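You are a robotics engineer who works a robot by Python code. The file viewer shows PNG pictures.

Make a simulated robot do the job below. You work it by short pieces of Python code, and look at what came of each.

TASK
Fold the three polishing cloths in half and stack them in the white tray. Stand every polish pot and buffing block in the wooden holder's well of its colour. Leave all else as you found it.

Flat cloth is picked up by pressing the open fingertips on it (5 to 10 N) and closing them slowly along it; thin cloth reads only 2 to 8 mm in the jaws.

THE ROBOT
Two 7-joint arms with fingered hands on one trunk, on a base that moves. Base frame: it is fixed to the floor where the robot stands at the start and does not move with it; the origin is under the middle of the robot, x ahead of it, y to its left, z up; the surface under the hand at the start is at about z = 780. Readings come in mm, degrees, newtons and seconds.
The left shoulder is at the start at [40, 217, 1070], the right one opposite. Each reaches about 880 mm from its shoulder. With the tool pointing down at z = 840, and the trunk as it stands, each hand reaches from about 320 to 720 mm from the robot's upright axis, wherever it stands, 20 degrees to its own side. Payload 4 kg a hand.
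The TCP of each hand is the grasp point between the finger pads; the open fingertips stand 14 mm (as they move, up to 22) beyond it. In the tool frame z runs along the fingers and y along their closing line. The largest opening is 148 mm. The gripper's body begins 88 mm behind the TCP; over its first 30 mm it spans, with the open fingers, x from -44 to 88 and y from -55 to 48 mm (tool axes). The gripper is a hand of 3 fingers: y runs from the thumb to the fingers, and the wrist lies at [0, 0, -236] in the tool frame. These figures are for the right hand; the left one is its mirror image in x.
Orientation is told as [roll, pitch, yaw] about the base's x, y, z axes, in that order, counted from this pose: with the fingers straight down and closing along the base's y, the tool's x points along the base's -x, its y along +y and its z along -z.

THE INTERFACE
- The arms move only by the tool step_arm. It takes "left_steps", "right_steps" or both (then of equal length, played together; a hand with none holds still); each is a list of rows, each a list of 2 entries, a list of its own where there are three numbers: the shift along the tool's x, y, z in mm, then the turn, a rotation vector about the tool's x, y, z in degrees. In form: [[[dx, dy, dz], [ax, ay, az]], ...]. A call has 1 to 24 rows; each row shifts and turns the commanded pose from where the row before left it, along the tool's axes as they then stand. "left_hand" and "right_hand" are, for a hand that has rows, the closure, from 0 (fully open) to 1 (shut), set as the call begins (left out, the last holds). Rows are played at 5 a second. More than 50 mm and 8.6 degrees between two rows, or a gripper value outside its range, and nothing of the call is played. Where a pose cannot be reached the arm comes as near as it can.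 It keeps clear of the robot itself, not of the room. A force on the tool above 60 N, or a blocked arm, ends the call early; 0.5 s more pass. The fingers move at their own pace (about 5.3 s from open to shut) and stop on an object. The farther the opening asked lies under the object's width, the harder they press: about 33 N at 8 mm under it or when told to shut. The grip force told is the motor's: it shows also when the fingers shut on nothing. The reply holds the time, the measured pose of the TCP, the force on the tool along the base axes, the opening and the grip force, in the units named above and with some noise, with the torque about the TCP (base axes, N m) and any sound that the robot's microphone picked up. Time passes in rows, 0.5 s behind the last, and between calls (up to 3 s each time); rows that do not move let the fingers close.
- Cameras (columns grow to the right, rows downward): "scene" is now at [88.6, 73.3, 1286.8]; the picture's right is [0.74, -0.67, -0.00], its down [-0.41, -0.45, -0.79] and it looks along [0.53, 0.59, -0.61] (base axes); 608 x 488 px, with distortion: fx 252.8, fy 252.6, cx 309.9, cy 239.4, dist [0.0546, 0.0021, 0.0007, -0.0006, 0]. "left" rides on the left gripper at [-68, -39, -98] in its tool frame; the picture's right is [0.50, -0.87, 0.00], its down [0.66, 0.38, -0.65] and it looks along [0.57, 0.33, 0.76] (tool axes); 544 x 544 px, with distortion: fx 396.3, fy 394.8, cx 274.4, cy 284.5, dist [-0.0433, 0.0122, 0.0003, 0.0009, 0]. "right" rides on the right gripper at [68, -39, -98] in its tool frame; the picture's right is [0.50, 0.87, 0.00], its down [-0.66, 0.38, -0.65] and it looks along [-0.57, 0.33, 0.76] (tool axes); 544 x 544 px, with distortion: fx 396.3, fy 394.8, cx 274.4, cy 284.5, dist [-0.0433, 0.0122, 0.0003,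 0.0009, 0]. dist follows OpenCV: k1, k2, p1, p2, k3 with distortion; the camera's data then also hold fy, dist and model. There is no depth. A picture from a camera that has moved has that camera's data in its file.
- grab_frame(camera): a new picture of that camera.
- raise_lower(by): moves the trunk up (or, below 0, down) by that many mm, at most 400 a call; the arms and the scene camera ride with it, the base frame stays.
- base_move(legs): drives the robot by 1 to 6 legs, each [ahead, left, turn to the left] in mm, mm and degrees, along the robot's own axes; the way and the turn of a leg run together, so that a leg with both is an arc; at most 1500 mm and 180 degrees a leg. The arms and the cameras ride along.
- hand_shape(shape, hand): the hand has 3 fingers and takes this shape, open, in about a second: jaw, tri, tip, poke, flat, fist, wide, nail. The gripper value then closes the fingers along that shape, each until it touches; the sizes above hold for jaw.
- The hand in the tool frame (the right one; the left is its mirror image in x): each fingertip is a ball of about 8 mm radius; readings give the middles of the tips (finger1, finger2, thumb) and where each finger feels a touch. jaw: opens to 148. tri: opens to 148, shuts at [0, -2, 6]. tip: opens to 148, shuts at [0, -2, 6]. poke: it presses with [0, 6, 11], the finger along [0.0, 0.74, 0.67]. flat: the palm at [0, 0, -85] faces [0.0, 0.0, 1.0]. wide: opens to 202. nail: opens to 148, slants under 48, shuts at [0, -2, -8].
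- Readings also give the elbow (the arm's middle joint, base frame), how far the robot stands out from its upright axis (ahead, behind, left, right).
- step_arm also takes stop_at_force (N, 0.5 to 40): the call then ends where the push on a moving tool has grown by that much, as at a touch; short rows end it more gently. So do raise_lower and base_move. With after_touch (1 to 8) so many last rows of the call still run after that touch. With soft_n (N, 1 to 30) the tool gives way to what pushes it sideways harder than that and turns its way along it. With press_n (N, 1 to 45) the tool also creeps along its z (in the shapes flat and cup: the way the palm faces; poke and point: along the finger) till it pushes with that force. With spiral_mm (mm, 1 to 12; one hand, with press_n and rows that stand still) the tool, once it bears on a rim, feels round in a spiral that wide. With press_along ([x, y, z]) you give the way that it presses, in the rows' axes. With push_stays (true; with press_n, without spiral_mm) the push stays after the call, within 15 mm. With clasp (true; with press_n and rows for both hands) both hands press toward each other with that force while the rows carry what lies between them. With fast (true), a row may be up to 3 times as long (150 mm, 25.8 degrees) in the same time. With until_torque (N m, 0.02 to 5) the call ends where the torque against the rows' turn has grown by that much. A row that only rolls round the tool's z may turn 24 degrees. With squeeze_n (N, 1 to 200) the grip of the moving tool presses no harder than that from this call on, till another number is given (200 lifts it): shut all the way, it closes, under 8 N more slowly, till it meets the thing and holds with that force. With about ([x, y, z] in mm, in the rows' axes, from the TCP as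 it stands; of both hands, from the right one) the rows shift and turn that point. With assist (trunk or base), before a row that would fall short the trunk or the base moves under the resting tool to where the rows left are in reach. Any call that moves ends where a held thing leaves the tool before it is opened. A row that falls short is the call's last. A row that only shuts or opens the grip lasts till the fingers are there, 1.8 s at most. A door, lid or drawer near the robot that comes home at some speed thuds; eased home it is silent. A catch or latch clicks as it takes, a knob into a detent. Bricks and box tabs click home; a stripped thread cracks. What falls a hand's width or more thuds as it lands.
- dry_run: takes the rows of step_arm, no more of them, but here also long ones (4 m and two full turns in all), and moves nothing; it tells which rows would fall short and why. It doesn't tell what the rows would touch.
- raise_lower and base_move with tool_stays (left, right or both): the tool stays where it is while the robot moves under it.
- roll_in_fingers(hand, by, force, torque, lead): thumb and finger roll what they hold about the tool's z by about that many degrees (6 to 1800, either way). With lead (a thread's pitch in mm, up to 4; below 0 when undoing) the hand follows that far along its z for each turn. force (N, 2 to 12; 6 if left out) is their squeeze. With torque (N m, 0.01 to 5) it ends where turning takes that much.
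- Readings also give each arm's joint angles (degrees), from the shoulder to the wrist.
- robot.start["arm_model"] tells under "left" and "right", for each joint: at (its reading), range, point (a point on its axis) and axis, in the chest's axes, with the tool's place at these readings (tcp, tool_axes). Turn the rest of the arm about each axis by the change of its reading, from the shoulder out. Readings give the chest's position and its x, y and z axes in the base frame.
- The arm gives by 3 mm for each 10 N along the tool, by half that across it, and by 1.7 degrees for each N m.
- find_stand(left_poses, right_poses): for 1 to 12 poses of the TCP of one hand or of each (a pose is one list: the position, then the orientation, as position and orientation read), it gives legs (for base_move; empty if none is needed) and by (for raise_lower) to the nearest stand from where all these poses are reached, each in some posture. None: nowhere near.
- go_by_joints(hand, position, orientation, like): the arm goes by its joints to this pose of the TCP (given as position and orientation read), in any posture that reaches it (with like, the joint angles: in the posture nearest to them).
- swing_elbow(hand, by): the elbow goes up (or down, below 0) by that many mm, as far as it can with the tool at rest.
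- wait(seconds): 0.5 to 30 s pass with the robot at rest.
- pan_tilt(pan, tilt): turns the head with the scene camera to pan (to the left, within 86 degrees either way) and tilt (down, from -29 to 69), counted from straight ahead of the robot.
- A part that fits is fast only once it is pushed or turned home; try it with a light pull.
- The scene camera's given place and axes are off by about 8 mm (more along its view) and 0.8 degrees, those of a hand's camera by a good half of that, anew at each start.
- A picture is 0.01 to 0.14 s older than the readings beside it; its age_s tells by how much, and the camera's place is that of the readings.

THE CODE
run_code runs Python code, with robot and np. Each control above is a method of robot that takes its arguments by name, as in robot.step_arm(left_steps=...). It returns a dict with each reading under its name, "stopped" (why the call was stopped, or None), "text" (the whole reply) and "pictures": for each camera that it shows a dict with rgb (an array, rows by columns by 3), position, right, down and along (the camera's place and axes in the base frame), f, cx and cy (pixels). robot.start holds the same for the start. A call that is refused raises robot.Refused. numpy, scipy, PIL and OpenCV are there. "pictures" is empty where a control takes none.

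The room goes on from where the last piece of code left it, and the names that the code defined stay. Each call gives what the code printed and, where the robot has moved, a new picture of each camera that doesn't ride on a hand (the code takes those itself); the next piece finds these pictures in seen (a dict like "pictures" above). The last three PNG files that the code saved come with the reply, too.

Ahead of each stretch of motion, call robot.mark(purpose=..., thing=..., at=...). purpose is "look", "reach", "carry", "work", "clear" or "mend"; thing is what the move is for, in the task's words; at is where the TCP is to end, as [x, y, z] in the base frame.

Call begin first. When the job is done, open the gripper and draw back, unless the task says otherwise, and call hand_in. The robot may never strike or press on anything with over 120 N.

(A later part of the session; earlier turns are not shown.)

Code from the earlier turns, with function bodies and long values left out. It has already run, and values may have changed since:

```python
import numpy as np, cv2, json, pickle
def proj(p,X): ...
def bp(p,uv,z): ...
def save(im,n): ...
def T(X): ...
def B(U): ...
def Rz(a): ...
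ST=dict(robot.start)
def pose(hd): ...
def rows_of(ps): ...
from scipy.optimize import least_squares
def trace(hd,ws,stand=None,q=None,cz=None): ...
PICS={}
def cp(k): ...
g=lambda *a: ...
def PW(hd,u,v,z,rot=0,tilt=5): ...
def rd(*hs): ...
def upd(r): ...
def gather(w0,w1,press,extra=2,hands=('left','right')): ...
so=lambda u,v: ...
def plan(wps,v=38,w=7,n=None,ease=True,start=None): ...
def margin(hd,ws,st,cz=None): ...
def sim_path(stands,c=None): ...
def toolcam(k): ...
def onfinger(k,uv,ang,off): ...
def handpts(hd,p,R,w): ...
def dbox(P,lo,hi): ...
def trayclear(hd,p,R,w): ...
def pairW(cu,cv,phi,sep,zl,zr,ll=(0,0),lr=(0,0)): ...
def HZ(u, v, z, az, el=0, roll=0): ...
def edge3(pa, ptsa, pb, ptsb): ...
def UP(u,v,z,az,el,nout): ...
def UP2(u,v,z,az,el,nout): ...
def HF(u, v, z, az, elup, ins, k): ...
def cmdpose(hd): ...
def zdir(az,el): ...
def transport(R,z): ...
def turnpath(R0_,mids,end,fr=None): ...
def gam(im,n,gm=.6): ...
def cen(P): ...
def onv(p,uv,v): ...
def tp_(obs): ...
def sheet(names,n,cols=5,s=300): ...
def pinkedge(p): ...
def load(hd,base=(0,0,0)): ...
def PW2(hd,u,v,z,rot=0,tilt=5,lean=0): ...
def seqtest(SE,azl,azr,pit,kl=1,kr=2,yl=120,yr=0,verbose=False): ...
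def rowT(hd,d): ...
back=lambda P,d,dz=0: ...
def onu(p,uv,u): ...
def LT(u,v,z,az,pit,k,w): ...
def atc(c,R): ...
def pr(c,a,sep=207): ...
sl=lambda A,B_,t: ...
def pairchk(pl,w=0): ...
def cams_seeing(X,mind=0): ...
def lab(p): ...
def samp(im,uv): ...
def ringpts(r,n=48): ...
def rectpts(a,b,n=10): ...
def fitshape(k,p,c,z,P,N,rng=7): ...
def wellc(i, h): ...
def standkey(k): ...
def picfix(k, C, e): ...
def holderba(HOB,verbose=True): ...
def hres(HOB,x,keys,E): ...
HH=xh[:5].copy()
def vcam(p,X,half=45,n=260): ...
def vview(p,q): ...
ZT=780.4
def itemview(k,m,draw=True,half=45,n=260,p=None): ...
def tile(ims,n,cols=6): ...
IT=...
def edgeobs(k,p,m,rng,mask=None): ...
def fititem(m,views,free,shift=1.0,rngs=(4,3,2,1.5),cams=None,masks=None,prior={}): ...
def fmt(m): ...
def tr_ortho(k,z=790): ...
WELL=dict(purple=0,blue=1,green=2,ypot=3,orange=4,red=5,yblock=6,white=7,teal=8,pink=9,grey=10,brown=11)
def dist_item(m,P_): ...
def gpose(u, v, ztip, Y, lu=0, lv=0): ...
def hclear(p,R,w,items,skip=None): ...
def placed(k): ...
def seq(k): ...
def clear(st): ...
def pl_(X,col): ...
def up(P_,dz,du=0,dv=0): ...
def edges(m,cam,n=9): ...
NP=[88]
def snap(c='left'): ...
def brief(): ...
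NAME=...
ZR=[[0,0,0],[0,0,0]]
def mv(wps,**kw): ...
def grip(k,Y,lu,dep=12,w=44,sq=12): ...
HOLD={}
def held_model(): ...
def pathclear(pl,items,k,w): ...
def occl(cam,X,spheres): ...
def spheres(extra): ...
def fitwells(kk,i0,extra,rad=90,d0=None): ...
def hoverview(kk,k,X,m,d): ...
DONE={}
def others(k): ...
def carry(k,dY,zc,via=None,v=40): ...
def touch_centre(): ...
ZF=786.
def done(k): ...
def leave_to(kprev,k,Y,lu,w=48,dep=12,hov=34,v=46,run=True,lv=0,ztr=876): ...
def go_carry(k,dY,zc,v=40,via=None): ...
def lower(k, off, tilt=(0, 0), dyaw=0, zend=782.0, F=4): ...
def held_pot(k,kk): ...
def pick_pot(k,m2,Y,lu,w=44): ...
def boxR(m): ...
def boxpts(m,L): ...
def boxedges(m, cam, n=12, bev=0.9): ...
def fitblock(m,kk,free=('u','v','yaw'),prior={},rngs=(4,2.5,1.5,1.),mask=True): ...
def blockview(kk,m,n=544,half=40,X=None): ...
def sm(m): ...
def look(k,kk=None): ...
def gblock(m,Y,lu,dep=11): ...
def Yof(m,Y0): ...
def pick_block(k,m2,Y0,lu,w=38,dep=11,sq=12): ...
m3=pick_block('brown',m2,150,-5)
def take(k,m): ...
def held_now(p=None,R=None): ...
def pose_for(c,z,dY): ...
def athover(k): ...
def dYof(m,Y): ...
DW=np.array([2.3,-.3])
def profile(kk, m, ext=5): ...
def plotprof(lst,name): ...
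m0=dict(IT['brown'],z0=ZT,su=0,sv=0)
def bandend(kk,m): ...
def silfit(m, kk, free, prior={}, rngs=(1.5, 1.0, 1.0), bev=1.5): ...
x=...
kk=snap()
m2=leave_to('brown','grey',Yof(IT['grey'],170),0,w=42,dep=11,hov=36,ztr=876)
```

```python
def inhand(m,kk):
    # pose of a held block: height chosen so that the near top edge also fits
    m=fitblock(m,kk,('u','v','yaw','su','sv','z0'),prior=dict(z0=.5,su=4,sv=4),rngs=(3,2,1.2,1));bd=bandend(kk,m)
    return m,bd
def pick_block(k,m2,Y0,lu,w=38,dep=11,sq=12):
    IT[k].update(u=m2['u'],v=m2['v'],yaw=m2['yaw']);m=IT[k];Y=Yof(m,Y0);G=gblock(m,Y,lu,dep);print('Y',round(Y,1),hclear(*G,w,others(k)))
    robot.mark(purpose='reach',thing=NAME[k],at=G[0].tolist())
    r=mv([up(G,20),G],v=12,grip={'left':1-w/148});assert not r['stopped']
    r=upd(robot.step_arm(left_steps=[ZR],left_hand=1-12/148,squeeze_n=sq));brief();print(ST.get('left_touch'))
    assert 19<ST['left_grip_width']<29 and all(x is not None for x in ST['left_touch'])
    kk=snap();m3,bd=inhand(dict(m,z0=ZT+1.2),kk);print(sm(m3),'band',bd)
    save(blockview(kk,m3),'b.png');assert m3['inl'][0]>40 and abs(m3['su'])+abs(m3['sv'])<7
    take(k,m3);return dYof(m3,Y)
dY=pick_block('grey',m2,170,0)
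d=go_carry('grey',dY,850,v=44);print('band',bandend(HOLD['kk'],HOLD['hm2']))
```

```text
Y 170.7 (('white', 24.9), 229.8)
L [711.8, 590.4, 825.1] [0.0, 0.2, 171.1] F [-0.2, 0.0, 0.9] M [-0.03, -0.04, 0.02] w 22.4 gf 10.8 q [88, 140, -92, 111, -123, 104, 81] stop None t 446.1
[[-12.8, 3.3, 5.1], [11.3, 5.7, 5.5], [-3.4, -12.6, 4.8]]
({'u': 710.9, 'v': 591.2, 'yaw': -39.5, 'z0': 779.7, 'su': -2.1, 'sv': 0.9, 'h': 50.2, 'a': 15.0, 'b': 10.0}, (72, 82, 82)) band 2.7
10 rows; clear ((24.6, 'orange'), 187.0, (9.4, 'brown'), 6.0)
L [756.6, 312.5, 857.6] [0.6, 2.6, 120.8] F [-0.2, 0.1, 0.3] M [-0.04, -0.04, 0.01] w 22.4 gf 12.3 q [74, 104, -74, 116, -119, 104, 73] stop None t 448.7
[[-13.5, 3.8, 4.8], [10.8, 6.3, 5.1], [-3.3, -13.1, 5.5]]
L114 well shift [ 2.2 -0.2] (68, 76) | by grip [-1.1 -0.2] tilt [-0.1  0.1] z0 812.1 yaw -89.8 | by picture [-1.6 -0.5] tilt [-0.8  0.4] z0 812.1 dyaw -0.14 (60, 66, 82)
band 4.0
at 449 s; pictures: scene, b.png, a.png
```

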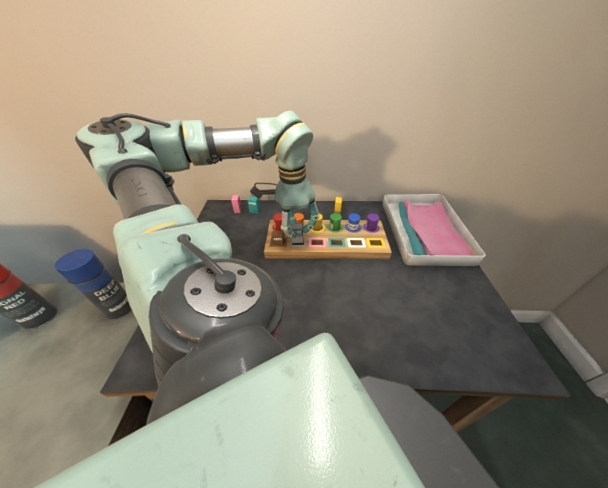

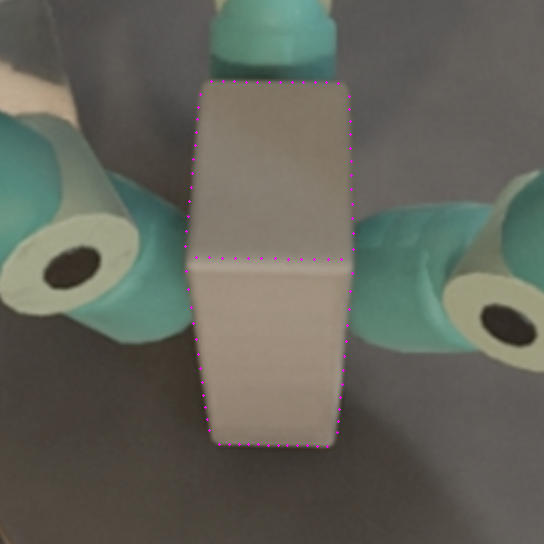

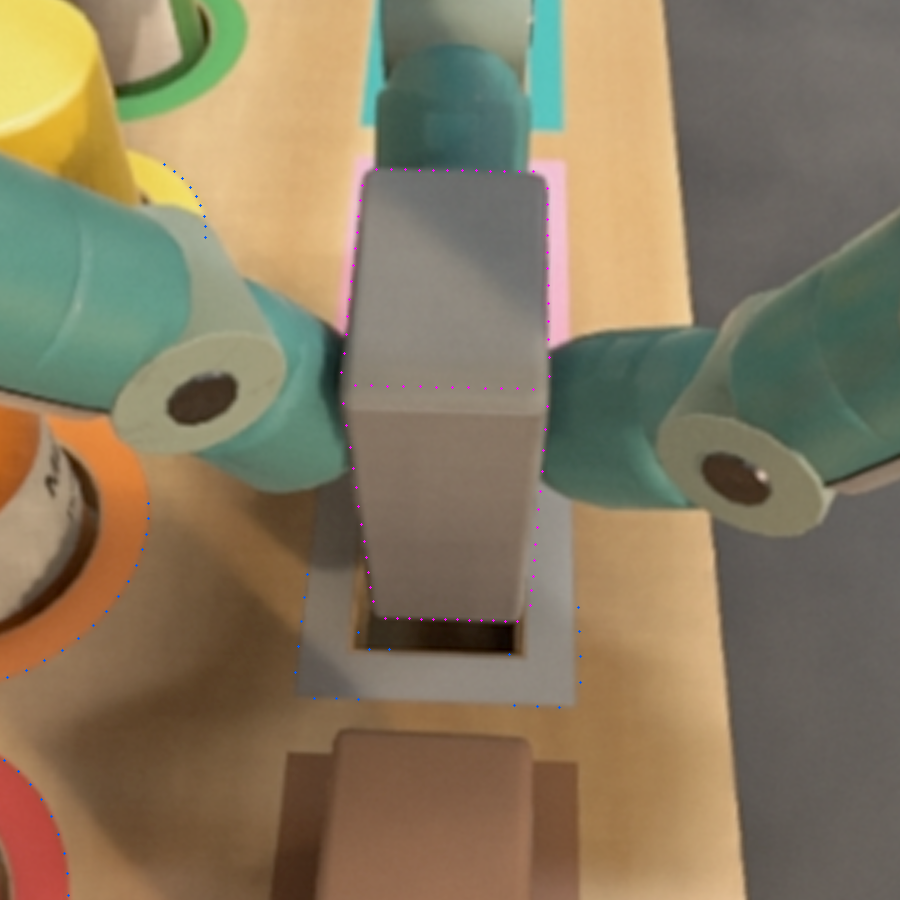

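```python
b=lower('grey',(-.95,.3),(0,-1.3),dyaw=0,zend=781)
assert b[2]<788.5
done('grey')
m=IT['pink'];Y=Yof(m,210);print(Y,[(w,lu,dep,hclear(*gblock(m,Y,lu,dep),w,others('pink'))) for w in (38,42) for lu in (-5,-8) for dep in (9,11)])
print(hclear(*pose('left'),42,others('grey')))
```

```text
L [757.6, 311.0, 831.9] [-0.2, 1.2, 120.8] F [-0.4, 0.0, 1.6] M [-0.05, -0.04, 0.0] w 23.5 gf 12.1 q [72, 103, -77, 116, -120, 100, 75] stop stopped in row 5 (left hand): the force on the tool changed by as much as was asked; the commanded pose now lies on the row's line, as far along as the tool got t 450.9
foot z 786.5 off line [0.1 0.1] [[-12.5, 4.2, 5.3], [10.9, 6.5, 4.6], [-3.2, -12.0, 4.3]]
213.7 [(38, -5, 9, (('teal', -0.2), 3.0)), (38, -5, 11, (('teal', -0.9), 3.0)), (38, -8, 9, (('teal', -0.2), 5.9)), (38, -8, 11, (('teal', -0.7), 5.9)), (42, -5, 9, (('teal', -0.8), 1.7)), (42, -5, 11, (('teal', -1.6), 1.7)), (42, -8, 9, (('teal', -0.8), 4.6)), (42, -8, 11, (('teal', -1.3), 4.6))]
(('orange', 9.2), 186.6)
at 451 s; pictures: scene
```

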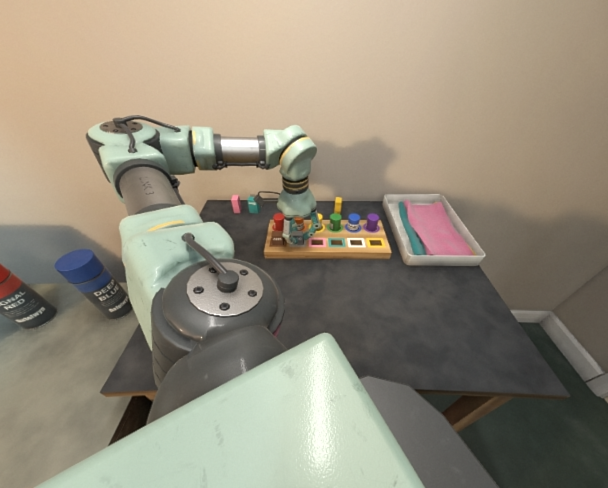

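```python
def gblock(m,Y,lu,dep=11,lv=0):
    e=Rz(Y+150)[:2,0]*2.2;return gpose(m['u']+e[0],m['v']+e[1],ZT+m['h']-dep,Y,lu,lv)
for dy in (0,-4,-7,-10):
    print(dy,[(lu,lv,hclear(*gblock(m,Y+dy,lu,10,lv),38,others('pink'))) for lu in (-6,-8) for lv in (0,4,7)])
q=trace('left',[gblock(m,Y-7,-7,10,4)],None)
p=cp('L112');print('table back edge',T(bp(p,np.array([[420.,433],[468,419],[200,508],[245,496]]),ZT)))
```

```text
0 [(-6, 0, (('teal', -0.6), 4.0)), (-6, 4, (('teal', 1.2), 3.9)), (-6, 7, (('teal', 2.6), 3.9)), (-8, 0, (('teal', -0.5), 5.9)), (-8, 4, (('teal', 1.2), 5.8)), (-8, 7, (('teal', 2.5), 5.8))]
-4 [(-6, 0, (('teal', 1.6), 3.9)), (-6, 4, (('teal', 3.1), 3.8)), (-6, 7, (('teal', 4.2), 3.8)), (-8, 0, (('teal', 1.7), 5.8)), (-8, 4, (('teal', 3.1), 5.7)), (-8, 7, (('teal', 4.2), 5.7))]
-7 [(-6, 0, (('teal', 3.3), 3.9)), (-6, 4, (('teal', 4.7), 3.9)), (-6, 7, (('teal', 5.6), 3.9)), (-8, 0, (('teal', 3.5), 5.8)), (-8, 4, (('teal', 4.7), 5.9)), (-8, 7, (('teal', 5.6), 5.9))]
-10 [(-6, 0, (('teal', 5.1), 4.2)), (-6, 4, (('teal', 6.3), 4.2)), (-6, 7, (('teal', 7.1), 4.2)), (-8, 0, (('teal', 5.3), 6.1)), (-8, 4, (('teal', 6.4), 6.1)), (-8, 7, (('teal', 7.2), 6.1))]
left [940. 523. 827.] q [  82.  106.  -90.   62. -110.   91.  107.] err 0.0 elb [ 639.  595. 1084.] wr [ 912.  540. 1060.]
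table back edge [[ 994.5  527.5  780.4]
 [ 999.2  571.   780.4]
 [ 996.2  231.9  780.4]
 [1002.3  302.5  780.4]]
at 451 s; pictures: none, as the robot has not moved
```

```python
m2=leave_to('grey','pink',Y-8,-7,w=40,dep=10,hov=36,ztr=878,lv=2);print(T(ST['left_elbow']))
kk='L%d'%NP[0];print(sm(fitblock(IT['teal'],kk)))
```

```text
13 rows; clear ((17.9, 'grey'), 6.5, None, None) | at grip (('teal', 6.1), 6.5)
L [938.8, 522.7, 862.4] [4.7, 5.3, -154.2] F [-0.5, 0.1, 0.2] M [-0.05, -0.09, 0.01] w 38.6 gf 0.0 q [80, 107, -80, 65, -119, 101, 104] stop None t 455.4
L115 ({'u': 937.5, 'v': 522.5, 'yaw': 2.6, 'z0': 780.4, 'su': 0.0, 'sv': 0.0, 'h': 50.2, 'a': 15.0, 'b': 10.0}, (90, 102, 108)) was ({'u': 938.8, 'v': 522.9, 'yaw': 3.7, 'h': 50.2, 'a': 15.0, 'b': 10.0}, (217, 242))
[ 635.5  598.5 1093. ]
({'u': 932.8, 'v': 465.1, 'yaw': 79.9, 'z0': 780.4, 'su': 0.0, 'sv': 0.0, 'h': 50.2, 'a': 15.0, 'b': 10.0}, (60, 72, 80))
at 455 s; pictures: scene, a.png
```

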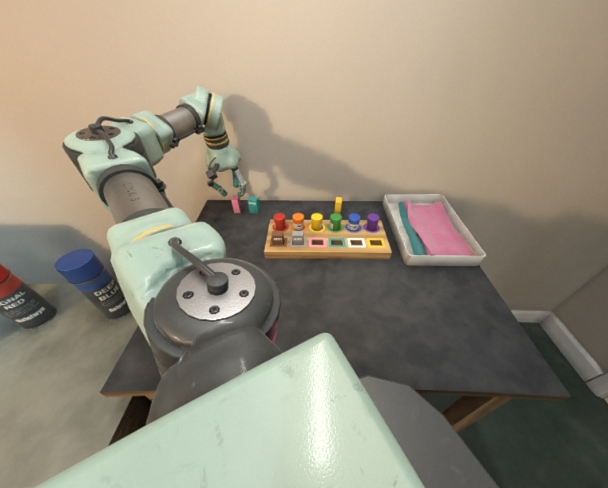

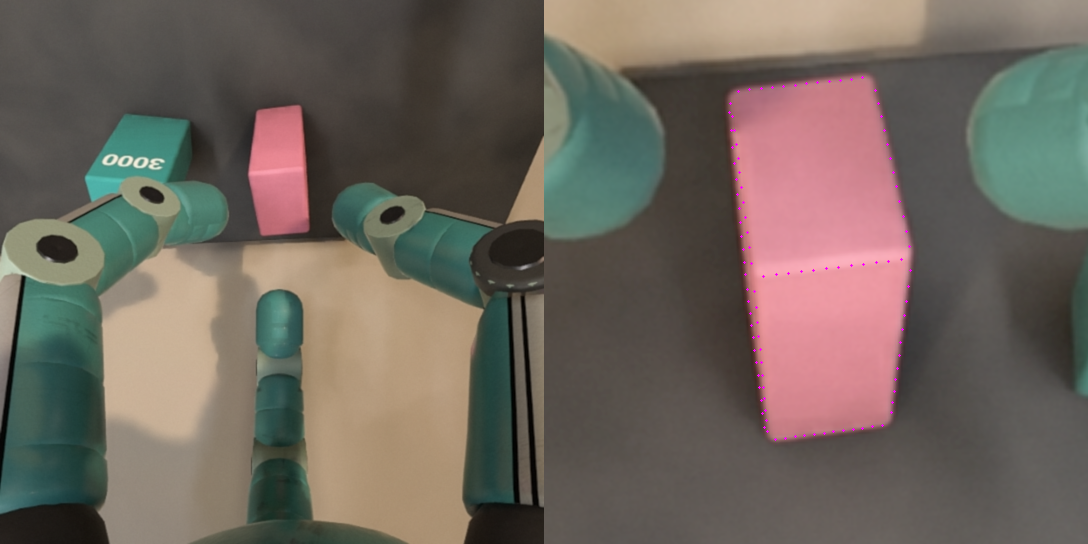

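```python
IT['teal'].update(u=932.9,v=465.1,yaw=79.8)
def pick_block(k,m2,Y0,lu,w=38,dep=11,sq=12,dy=0,lv=0):
    IT[k].update(u=m2['u'],v=m2['v'],yaw=m2['yaw']);m=IT[k];Y=Yof(m,Y0);G=gblock(m,Y+dy,lu,dep,lv)
    G=up(G,0,*(Rz(Y+150)[:2,1]*dy*.17));print('Y',round(Y+dy,1),hclear(*G,w,others(k)));assert hclear(*G,w,others(k))[0][1]>2
    robot.mark(purpose='reach',thing=NAME[k],at=G[0].tolist())
    r=mv([up(G,20),G],v=12,grip={'left':1-w/148});assert not r['stopped']
    r=upd(robot.step_arm(left_steps=[ZR],left_hand=1-12/148,squeeze_n=sq));brief();print(ST.get('left_touch'))
    assert 19<ST['left_grip_width']<29 and all(x is not None for x in ST['left_touch'])
    kk=snap();m3,bd=inhand(dict(m,z0=ZT+1.2),kk);print(sm(m3),'band',bd)
    save(np.hstack([PICS[kk]['rgb'],blockview(kk,m3)]),'b.png');assert m3['inl'][0]>40 and abs(m3['su'])+abs(m3['sv'])<9
    take(k,m3);return dYof(m3,Y)
dY=pick_block('pink',m2,210,-7,w=38,dep=10,dy=-7,lv=2);print(dY)
print(sm(fitblock(IT['teal'],'L%d'%NP[0])))
```

```text
Y 205.6 (('teal', 3.5), 6.2)
L [939.0, 521.1, 826.5] [4.9, 5.5, -154.2] F [-0.6, 0.3, 0.8] M [-0.08, -0.09, 0.0] w 20.7 gf 12.3 q [83, 107, -89, 65, -114, 93, 108] stop None t 457.8
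[[-13.1, 4.0, 5.2], [10.6, 7.3, 4.8], [-1.8, -12.1, 5.8]]
({'u': 939.1, 'v': 521.8, 'yaw': 1.4, 'z0': 779.8, 'su': -1.3, 'sv': -0.8, 'h': 50.2, 'a': 15.0, 'b': 10.0}, (65, 72, 72)) band 2.6
-91.08101434689956
({'u': 932.8, 'v': 465.6, 'yaw': 80.7, 'z0': 780.4, 'su': 0.0, 'sv': 0.0, 'h': 50.2, 'a': 15.0, 'b': 10.0}, (32, 40, 48))
at 458 s; pictures: scene, b.png
```

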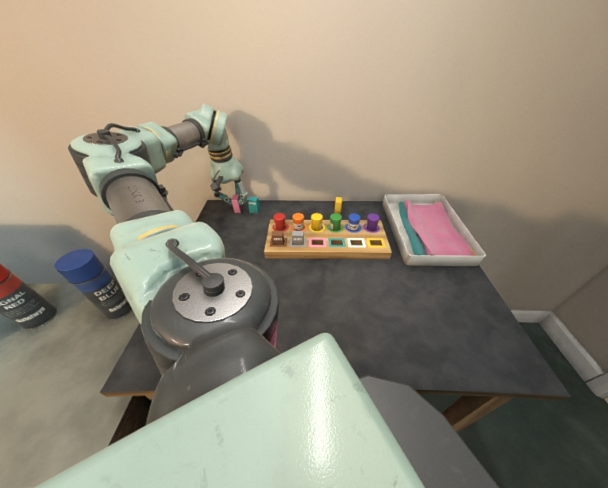

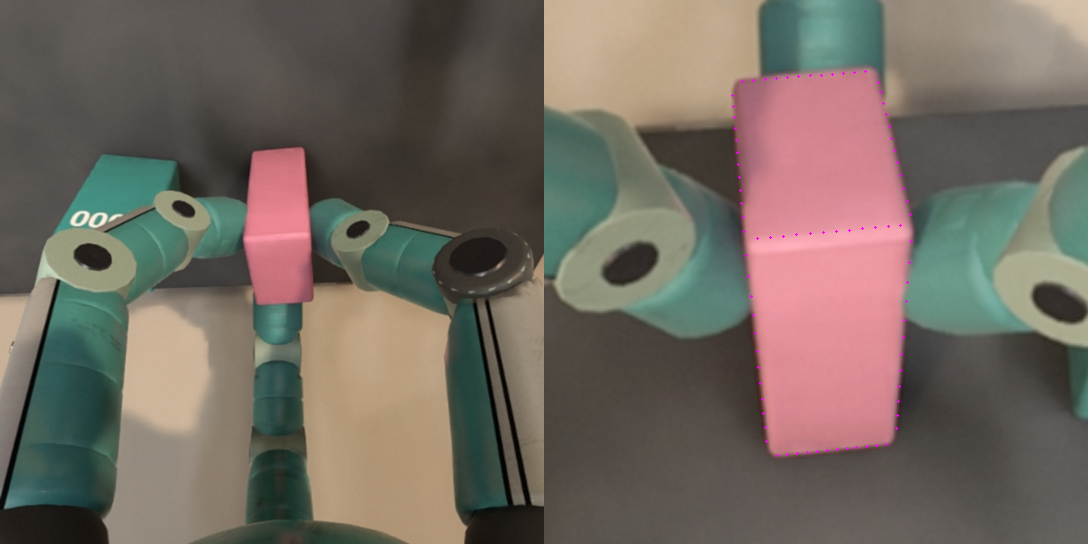

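```python
def debias(m,kk,s=1.2):
    m=dict(m);e=T(cp(kk)['position'])[:2]-[m['u'],m['v']];e/=np.linalg.norm(e)
    m['z0']+=s;m['u']+=e[0]*s*1.4;m['v']+=e[1]*s*1.4;m['su']-=e[0]*s*1.05;m['sv']-=e[1]*s*1.05;return m
take('pink',debias(HOLD['m'],'L%d'%NP[0]));print(sm(HOLD['m']))
def go_carry(k,dY,zc,v=40,via=None,lim=4):
    wp=carry(k,dY,zc,via=via,v=v);pl=plan({'left':wp},v,8)['left'];cl=pathclear(pl[1:],others(k),k,ST['left_grip_width'])
    assert cl[0][0]>lim and cl[1]>2 and cl[2][0]>7 and cl[3]>4,cl
    robot.mark(purpose='carry',thing=NAME[k],at=pose_for(wellc(WELL[k],HH)+DW,ZF,dY)[0].tolist())
    r=mv(wp,v=v,w=8);brief();print(ST.get('left_touch'));athover(k);print('band',bandend(HOLD['kk'],HOLD['hm2']))
DW=np.array([2.3,-.3])
go_carry('pink',dY,858,v=44)
```

```text
({'u': 937.5, 'v': 522.0, 'yaw': 1.4, 'z0': 781.0, 'su': -0.0, 'sv': -0.9, 'h': 50.2, 'a': 15.0, 'b': 10.0}, (65, 72, 72))
15 rows; clear ((13.6, 'teal'), 11.8, (15.8, 'orange'), 6.0)
L [756.6, 258.8, 857.5] [4.2, 5.8, 114.6] F [0.2, -0.1, 0.3] M [-0.01, 0.03, 0.01] w 20.7 gf 12.2 q [70, 99, -69, 113, -115, 100, 70] stop None t 461.4
[[-13.4, 4.4, 5.1], [11.1, 7.5, 4.6], [-1.8, -11.7, 5.8]]
L117 well shift [ 2.3 -0.3] (51, 56) | by grip [-0.8  0.1] tilt [-0.3  0.1] z0 812.0 yaw -89.7 | by picture [-1.4  0.5] tilt [-1.6 -1.6] z0 813.6 dyaw 0.26 (56, 76, 84)
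band 0.2
at 461 s; pictures: scene, a.png
```

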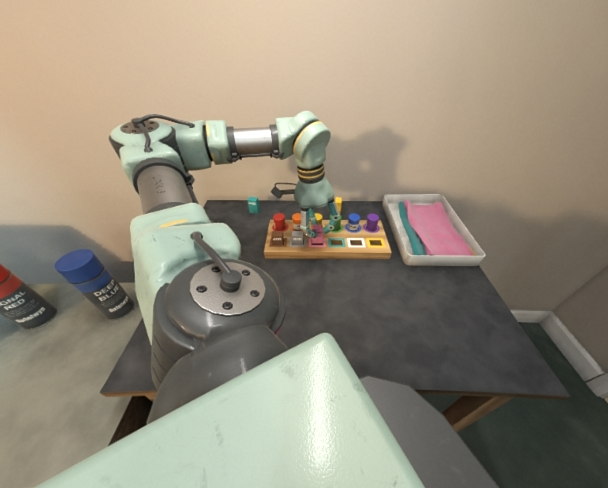

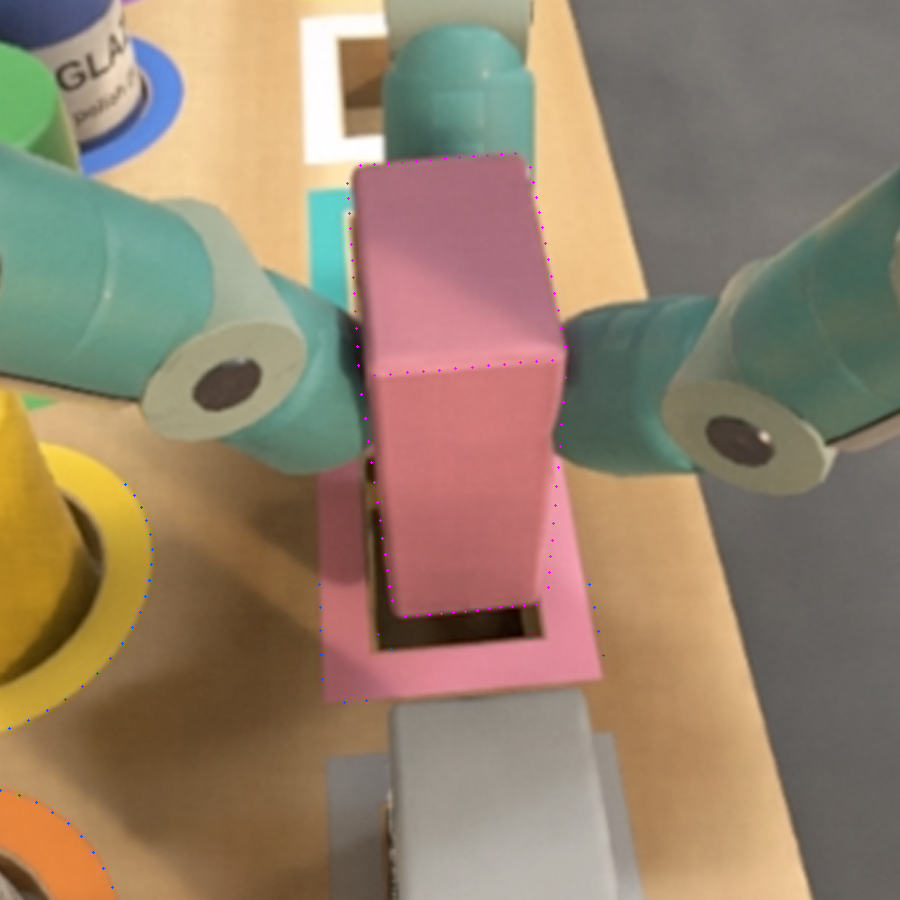

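```python
Pf=up(pose('left'),-26,.8,0);print([hclear(*Pf,w,others('pink')) for w in (24,36,40)]);assert hclear(*Pf,36,others('pink'))[0][1]>2
b=lower('pink',(-.7,.2),(-.3,-.3),dyaw=0,zend=781)
kk=snap();save(blockview(kk,held_model(),800,56),'a.png')
m=IT['teal'];Y=Yof(m,110);print(Y,[(lu,hclear(*gblock(m,Y,lu,11),40,{k:DONE[k] for k in DONE})) for lu in (0,-3,-5)])
```

```text
[(('ypot', 9.7), 177.8), (('ypot', 7.2), 177.8), (('ypot', 6.4), 177.8)]
L [757.8, 258.7, 833.5] [3.3, 5.6, 114.6] F [-0.1, -0.5, 1.3] M [0.02, 0.01, 0.03] w 21.0 gf 11.7 q [68, 98, -72, 114, -115, 95, 73] stop stopped in row 5 (left hand): the force on the tool changed by as much as was asked; the commanded pose now lies on the row's line, as far along as the tool got t 463.6
foot z 788.0 off line [0.8 0.4] [[-12.8, 4.5, 5.0], [11.8, 7.4, 4.1], [-1.1, -12.0, 6.1]]
109.80000000000001 [(0, (('red', 84.8), 8.5)), (-3, (('red', 82.4), 12.1)), (-5, (('red', 80.8), 13.9))]
at 464 s; pictures: scene, a.png
```

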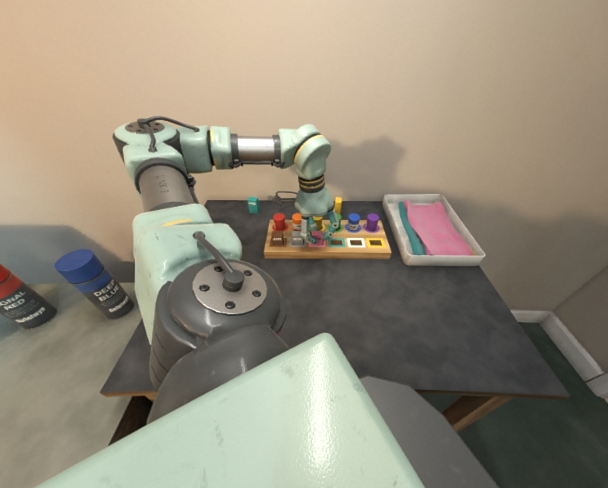

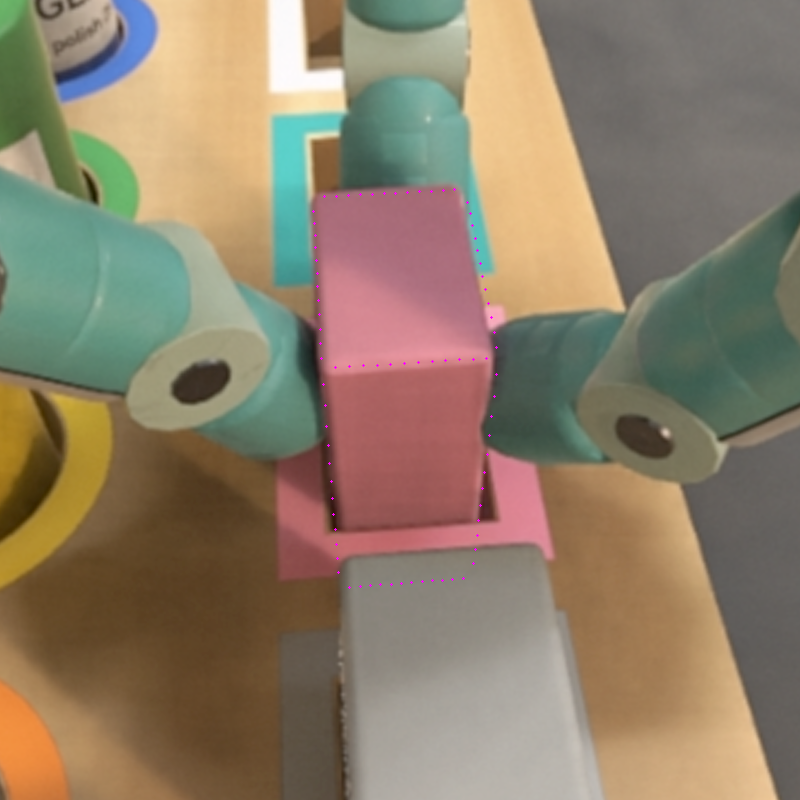

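```python
done('pink')
m2=leave_to('pink','teal',Y,-3,w=40,dep=11,hov=36,ztr=880)
```

```text
8 rows; clear ((19.5, 'teal'), 11.7, None, None) | at grip (('red', 83.6), 11.7)
L [932.4, 465.2, 860.6] [-2.6, 1.2, 109.9] F [-0.6, -0.5, 0.6] M [0.05, -0.1, 0.01] w 39.8 gf 0.0 q [60, 103, -67, 67, -114, 101, 16] stop None t 466.8
L119 ({'u': 934.6, 'v': 465.7, 'yaw': 80.0, 'z0': 780.4, 'su': 0.0, 'sv': 0.0, 'h': 50.2, 'a': 15.0, 'b': 10.0}, (78, 84, 84)) was ({'u': 932.9, 'v': 465.1, 'yaw': 79.8, 'h': 50.2, 'a': 15.0, 'b': 10.0}, (228, 243))
at 467 s; pictures: scene, a.png
```

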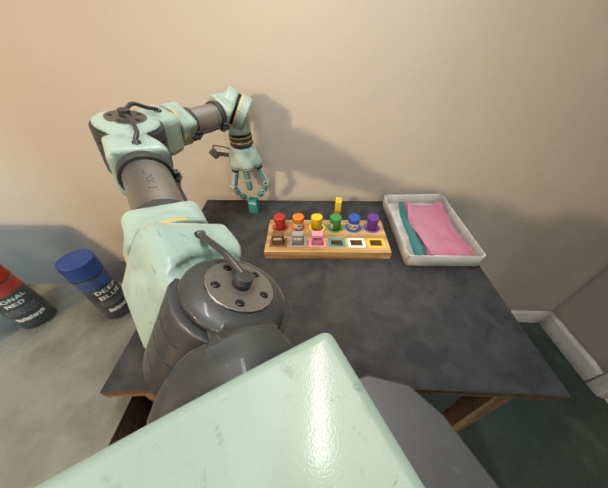

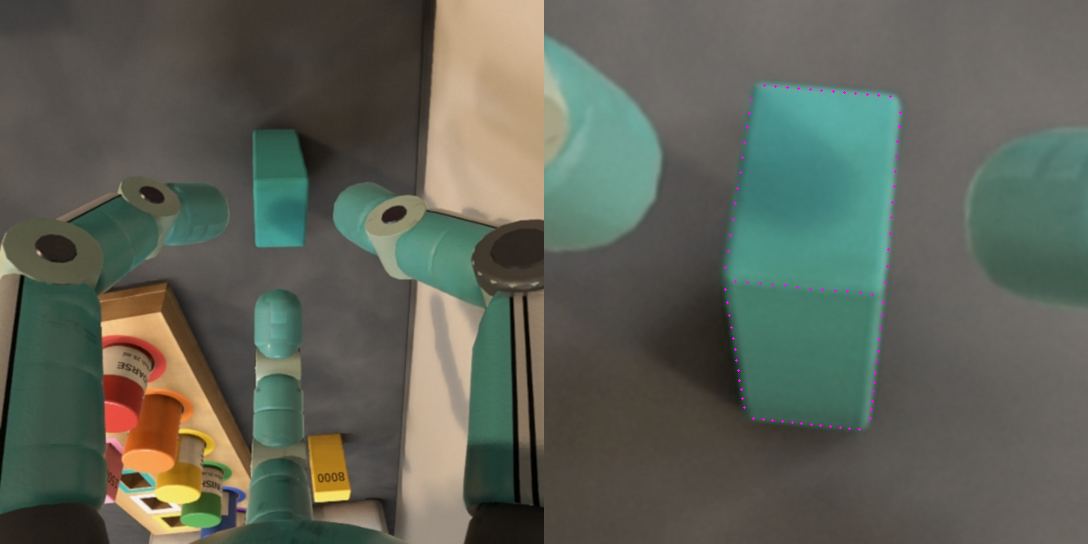

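```python
dY=pick_block('teal',m2,110,-3);print(dY)
take('teal',debias(HOLD['m'],'L%d'%NP[0],.7));print(sm(HOLD['m']))
go_carry('teal',dY,858,v=44);print(T(ST['left_elbow']))
```

```text
Y 110.0 (('red', 84.6), 11.1)
L [933.9, 462.9, 825.7] [-2.8, 1.1, 109.9] F [-0.2, 0.2, 0.6] M [-0.07, -0.03, 0.01] w 20.2 gf 11.9 q [61, 102, -74, 67, -109, 93, 20] stop None t 469.5
[[-13.6, 4.2, 5.9], [10.5, 6.9, 5.8], [-3.3, -11.7, 5.3]]
({'u': 934.0, 'v': 466.1, 'yaw': 80.1, 'z0': 781.7, 'su': 0.5, 'sv': 0.3, 'h': 50.2, 'a': 15.0, 'b': 10.0}, (60, 78, 84)) band 0.5
10.171930579280115
({'u': 934.1, 'v': 467.1, 'yaw': 80.1, 'z0': 782.4, 'su': 0.4, 'sv': -0.5, 'h': 50.2, 'a': 15.0, 'b': 10.0}, (60, 78, 84))
11 rows; clear ((23.5, 'green'), 16.3, (15.8, 'orange'), 6.0)
L [758.1, 202.4, 855.1] [-2.8, 0.4, 120.2] F [-0.6, 0.2, 0.8] M [-0.06, -0.08, 0.01] w 20.2 gf 12.5 q [58, 83, -51, 111, -136, 122, 75] stop None t 472.2
[[-13.1, 5.0, 5.5], [10.6, 6.6, 4.7], [-2.7, -11.1, 4.3]]
L121 well shift [ 1.9 -0.5] (75, 83) | by grip [-0.1  0.6] tilt [0.2 0.2] z0 811.9 yaw 90.4 | by picture [-1.3  0.8] tilt [-0.9  0.4] z0 811.8 dyaw 1.42 (57, 79, 84)
band 0.1
[ 704.3  475.  1055. ]
at 472 s; pictures: scene, b.png, a.png
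```

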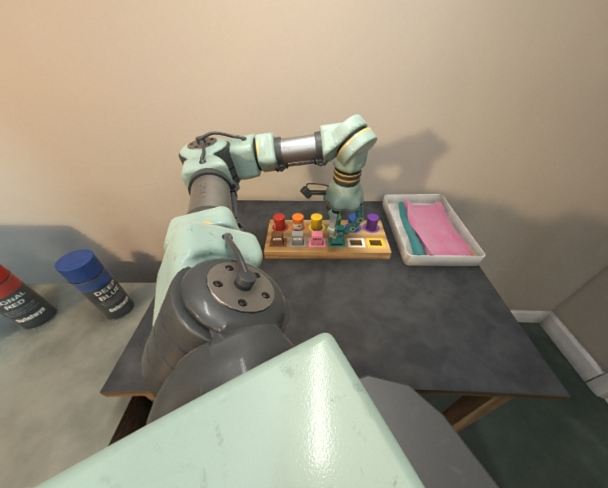

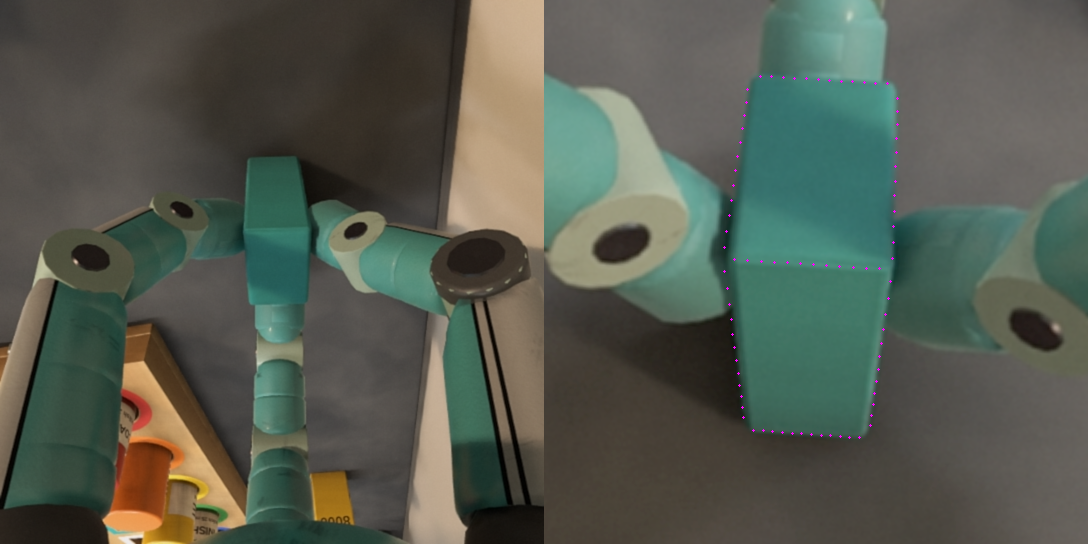

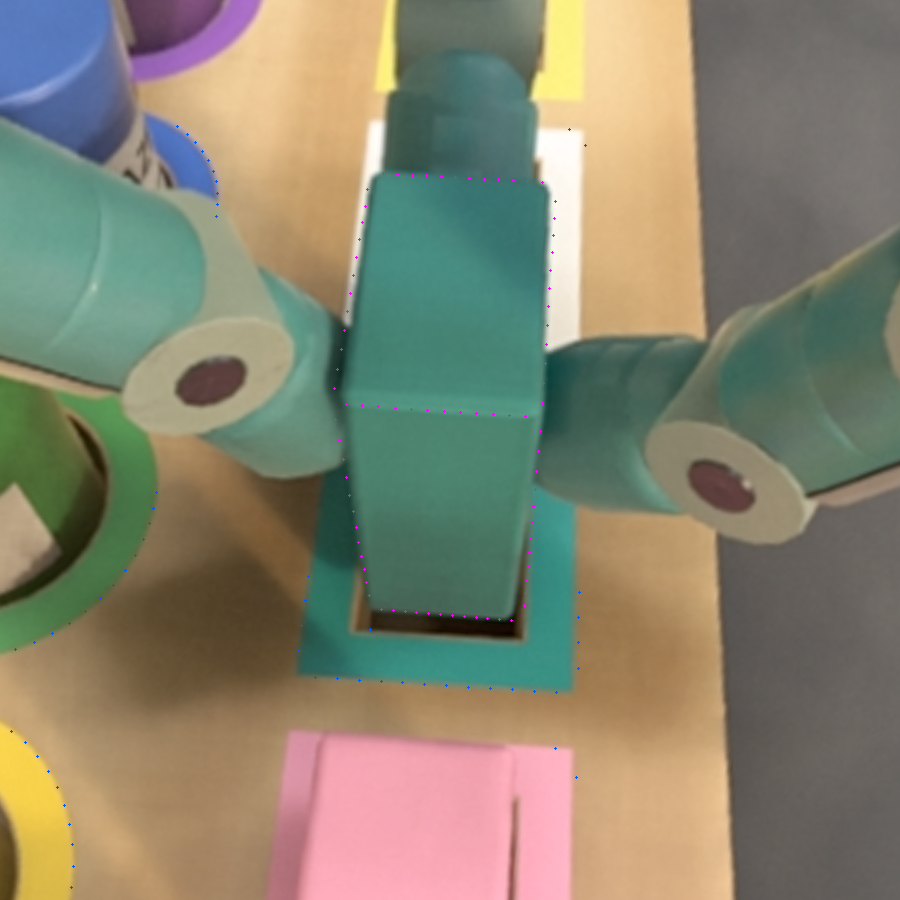

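```python
b=lower('teal',(-.3,.2),(0,.7),dyaw=0,zend=782)
assert b[2]<790
kk=snap();save(blockview(kk,held_model(),800,56),'b.png')
done('teal')
Y=Yof(IT['white'],205);print(Y)
m2=leave_to('teal','white',Y,0,w=42,dep=11,hov=36,ztr=878);print(T(ST['left_elbow']))
```

```text
L [758.5, 203.3, 833.0] [-2.2, 1.2, 120.2] F [0.0, 0.0, 1.6] M [-0.06, -0.04, -0.01] w 21.0 gf 12.4 q [54, 84, -51, 111, -133, 114, 80] stop stopped in row 5 (left hand): the force on the tool changed by as much as was asked; the commanded pose now lies on the row's line, as far along as the tool got t 474.3
foot z 789.7 off line [0.1 0.4] [[-14.0, 5.7, 5.0], [9.9, 7.2, 4.2], [-2.2, -11.9, 4.8]]
204.08965380378515
13 rows; clear ((18.5, 'teal'), 164.4, None, None) | at grip (('brown', 169.5), 164.4)
L [775.8, 604.6, 862.0] [0.0, -0.1, -156.1] F [-0.2, -0.3, 0.9] M [0.03, -0.06, 0.01] w 42.0 gf 0.2 q [71, 133, -86, 95, -106, 94, 109] stop None t 478.7
L123 ({'u': 772.2, 'v': 603.7, 'yaw': -7.7, 'z0': 780.4, 'su': 0.0, 'sv': 0.0, 'h': 50.2, 'a': 15.0, 'b': 10.0}, (84, 84, 84)) was ({'u': 774.1, 'v': 604.4, 'yaw': -5.9, 'h': 50.2, 'a': 15.0, 'b': 10.0}, (218, 235))
[ 510.3  686.7 1150. ]
at 479 s; pictures: scene, b.png, a.png
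```

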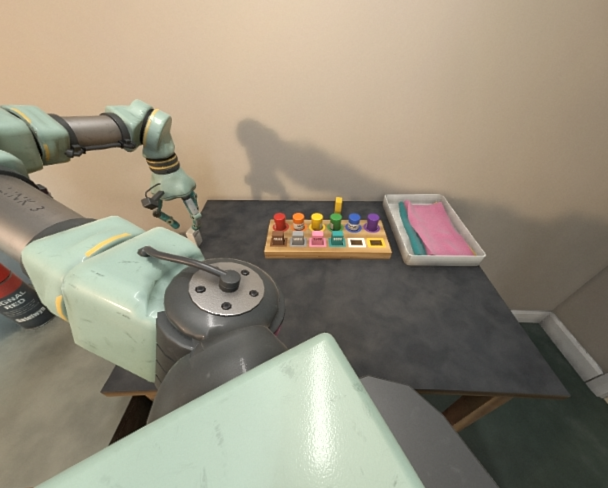

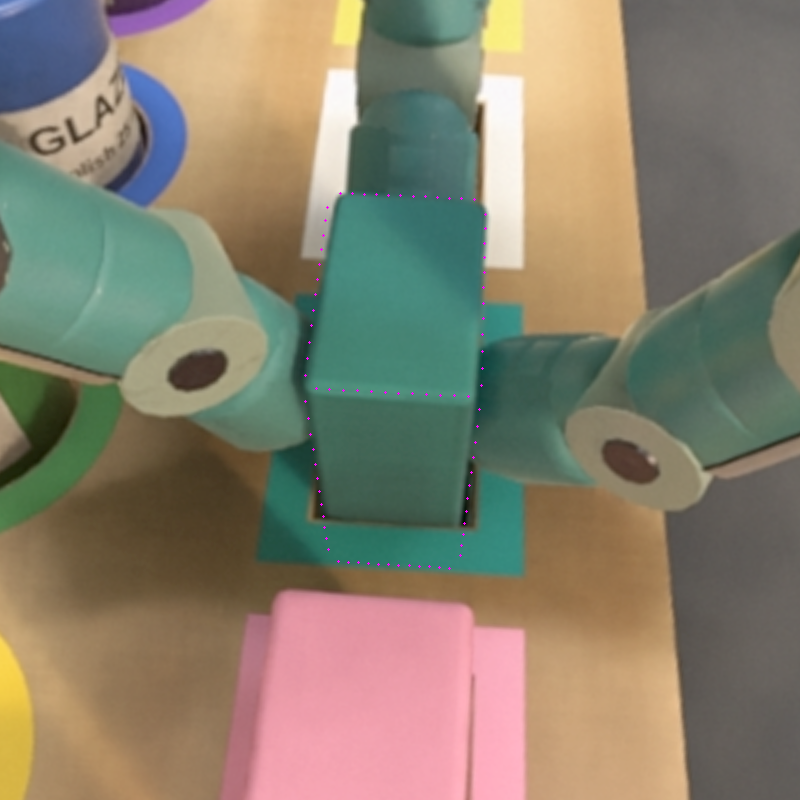

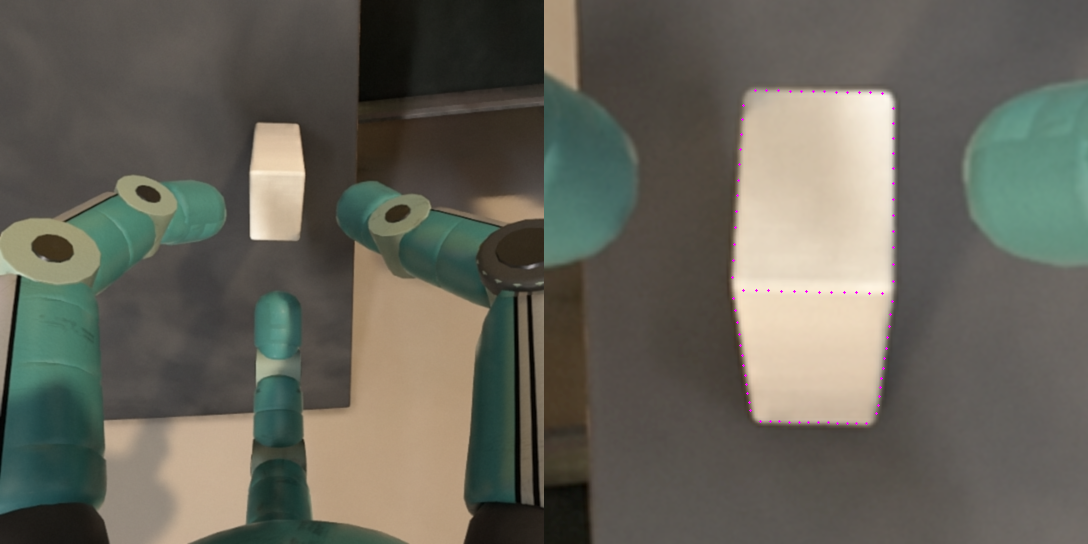

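```python
def inhand(m,kk):
    m=fitblock(dict(m,z0=ZT+.5),kk,('u','v','yaw','su','sv'),prior=dict(su=4,sv=4),rngs=(3,2,1.2,1));return m,bandend(kk,m)
dY=pick_block('white',m2,205,0);print(dY)
DW=np.array([2.0,-.5])
go_carry('white',dY,852,v=46);print(T(ST['left_elbow']))
```

```text
Y 202.3 (('brown', 170.5), 165.7)
L [774.5, 603.5, 825.2] [0.0, 0.3, -157.7] F [-0.2, -0.3, 0.7] M [0.03, -0.03, 0.01] w 24.4 gf 11.6 q [76, 132, -93, 96, -108, 90, 111] stop None t 481.0
[[-13.2, 4.4, 5.0], [10.7, 5.4, 5.0], [-3.2, -12.8, 4.9]]
({'u': 772.7, 'v': 604.3, 'yaw': -7.8, 'z0': 780.9, 'su': -1.7, 'sv': -0.2, 'h': 50.2, 'a': 15.0, 'b': 10.0}, (80, 84, 84)) band 2.9
-81.91347305666687
16 rows; clear ((23.8, 'blue'), 171.2, (14.6, 'teal'), 6.0)
L [757.2, 149.1, 857.4] [0.7, 2.3, 120.6] F [0.0, 0.9, 0.6] M [-0.16, 0.01, 0.0] w 24.4 gf 12.4 q [56, 74, -43, 105, -142, 129, 72] stop None t 484.8
[[-13.3, 4.1, 5.6], [11.0, 5.3, 4.6], [-2.6, -13.2, 5.3]]
L125 well shift [ 1.9 -0.2] (73, 80) | by grip [-0.5 -1.4] tilt [-0.1 -0.1] z0 813.0 yaw -89.5 | by picture [-1.2 -2.1] tilt [-1.1 -0.6] z0 812.8 dyaw -0.32 (74, 82, 84)
band 3.1
[ 712.8  430.2 1026. ]
at 485 s; pictures: scene, b.png, a.png
```

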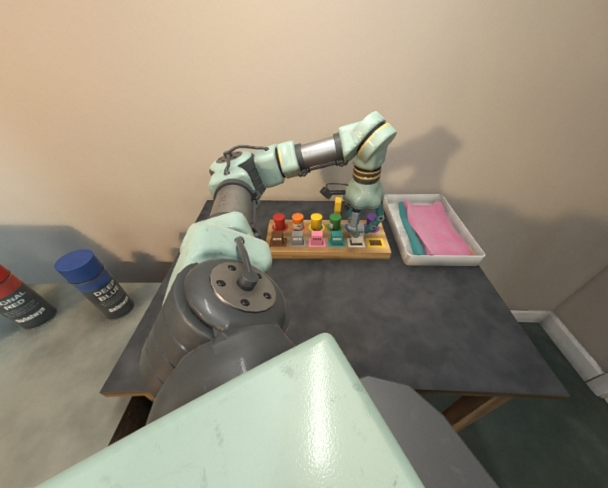

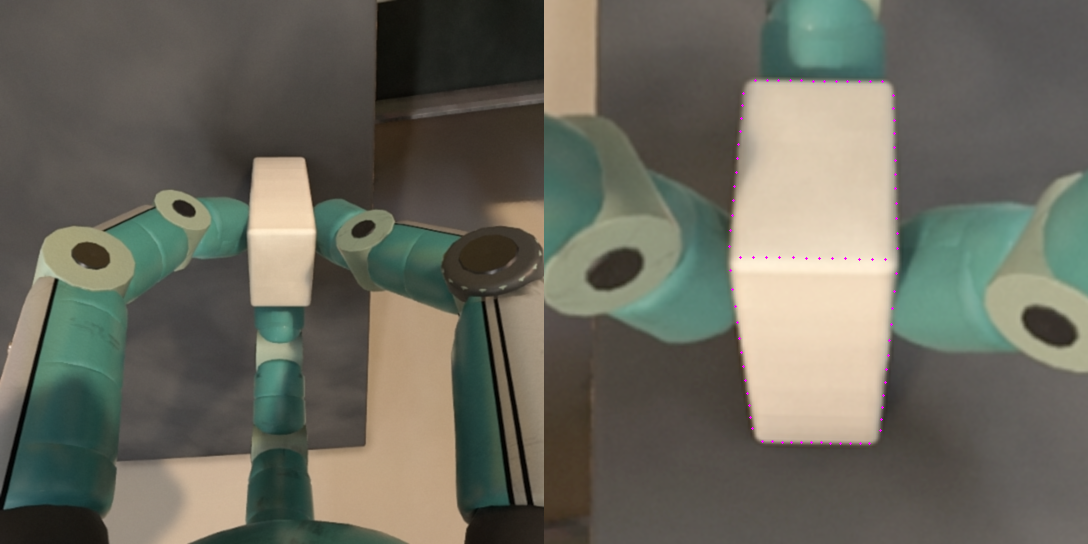

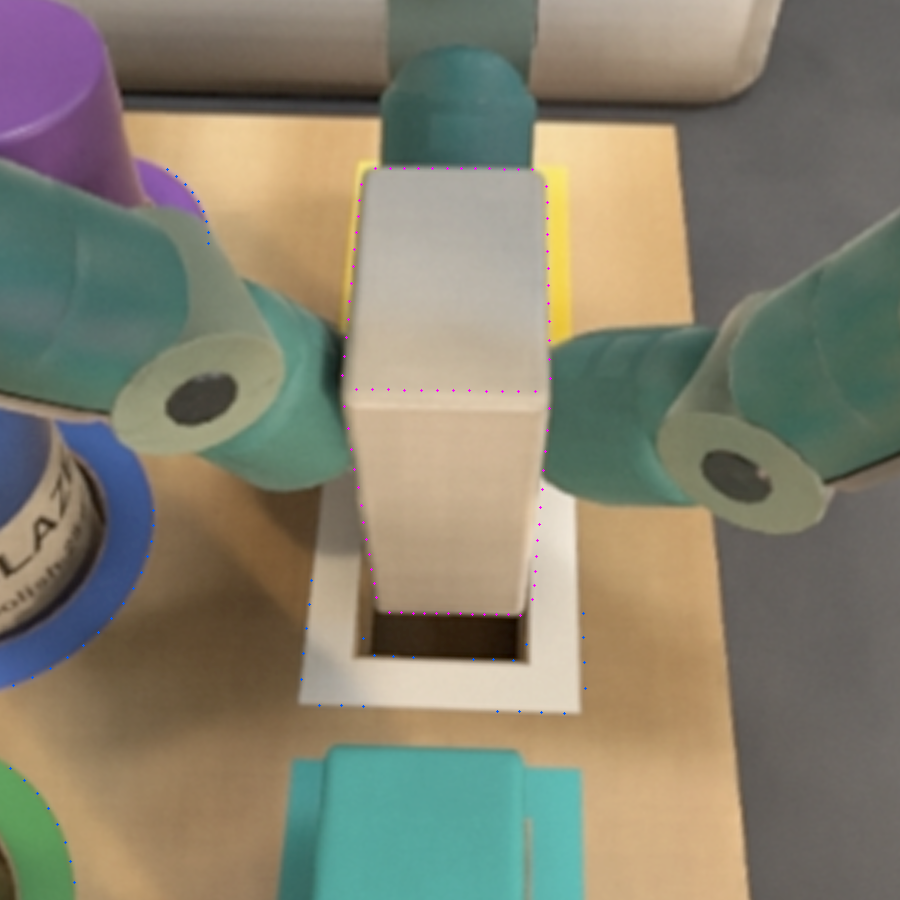

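```python
b=lower('white',(-.95,-1.7),(-.6,-1.4),dyaw=-.2,zend=782)
kk=snap();save(blockview(kk,held_model(),800,56),'b.png')
IT['yblock'].update(u=930.5,v=188.5);m=IT['yblock'];Y=Yof(m,205)
print(Y,[(lu,hclear(*gblock(m,Y,lu,11),40,DONE)) for lu in (0,-3,-5)])
G=gblock(m,Y,-4,11);P0=pose('left')
r=robot.dry_run(left_steps=rows_of([P0,up(P0,45),up(G,50),G]));print(r['text'])
```

```text
L [758.0, 149.7, 831.9] [-0.7, 1.1, 120.0] F [-0.5, -1.0, 1.6] M [-0.03, -0.06, 0.02] w 24.1 gf 12.3 q [53, 74, -44, 105, -143, 126, 74] stop stopped in row 5 (left hand): the force on the tool changed by as much as was asked; the commanded pose now lies on the row's line, as far along as the tool got t 487.0
foot z 787.6 off line [0.4 0.3] [[-13.0, 4.6, 4.6], [10.2, 6.2, 4.7], [-2.5, -13.0, 5.9]]
204.03069075137353 [(0, (('blue', 54.6), 6.4)), (-3, (('blue', 52.2), 9.0)), (-5, (('blue', 50.5), 10.9))]
every row is in reach
left fingertips at the last pose, as now bent (base frame): [[843.0, 412.0, 820.0], [867.0, 431.0, 822.0], [838.0, 443.0, 820.0]]
at 487 s; pictures: scene, b.png
```

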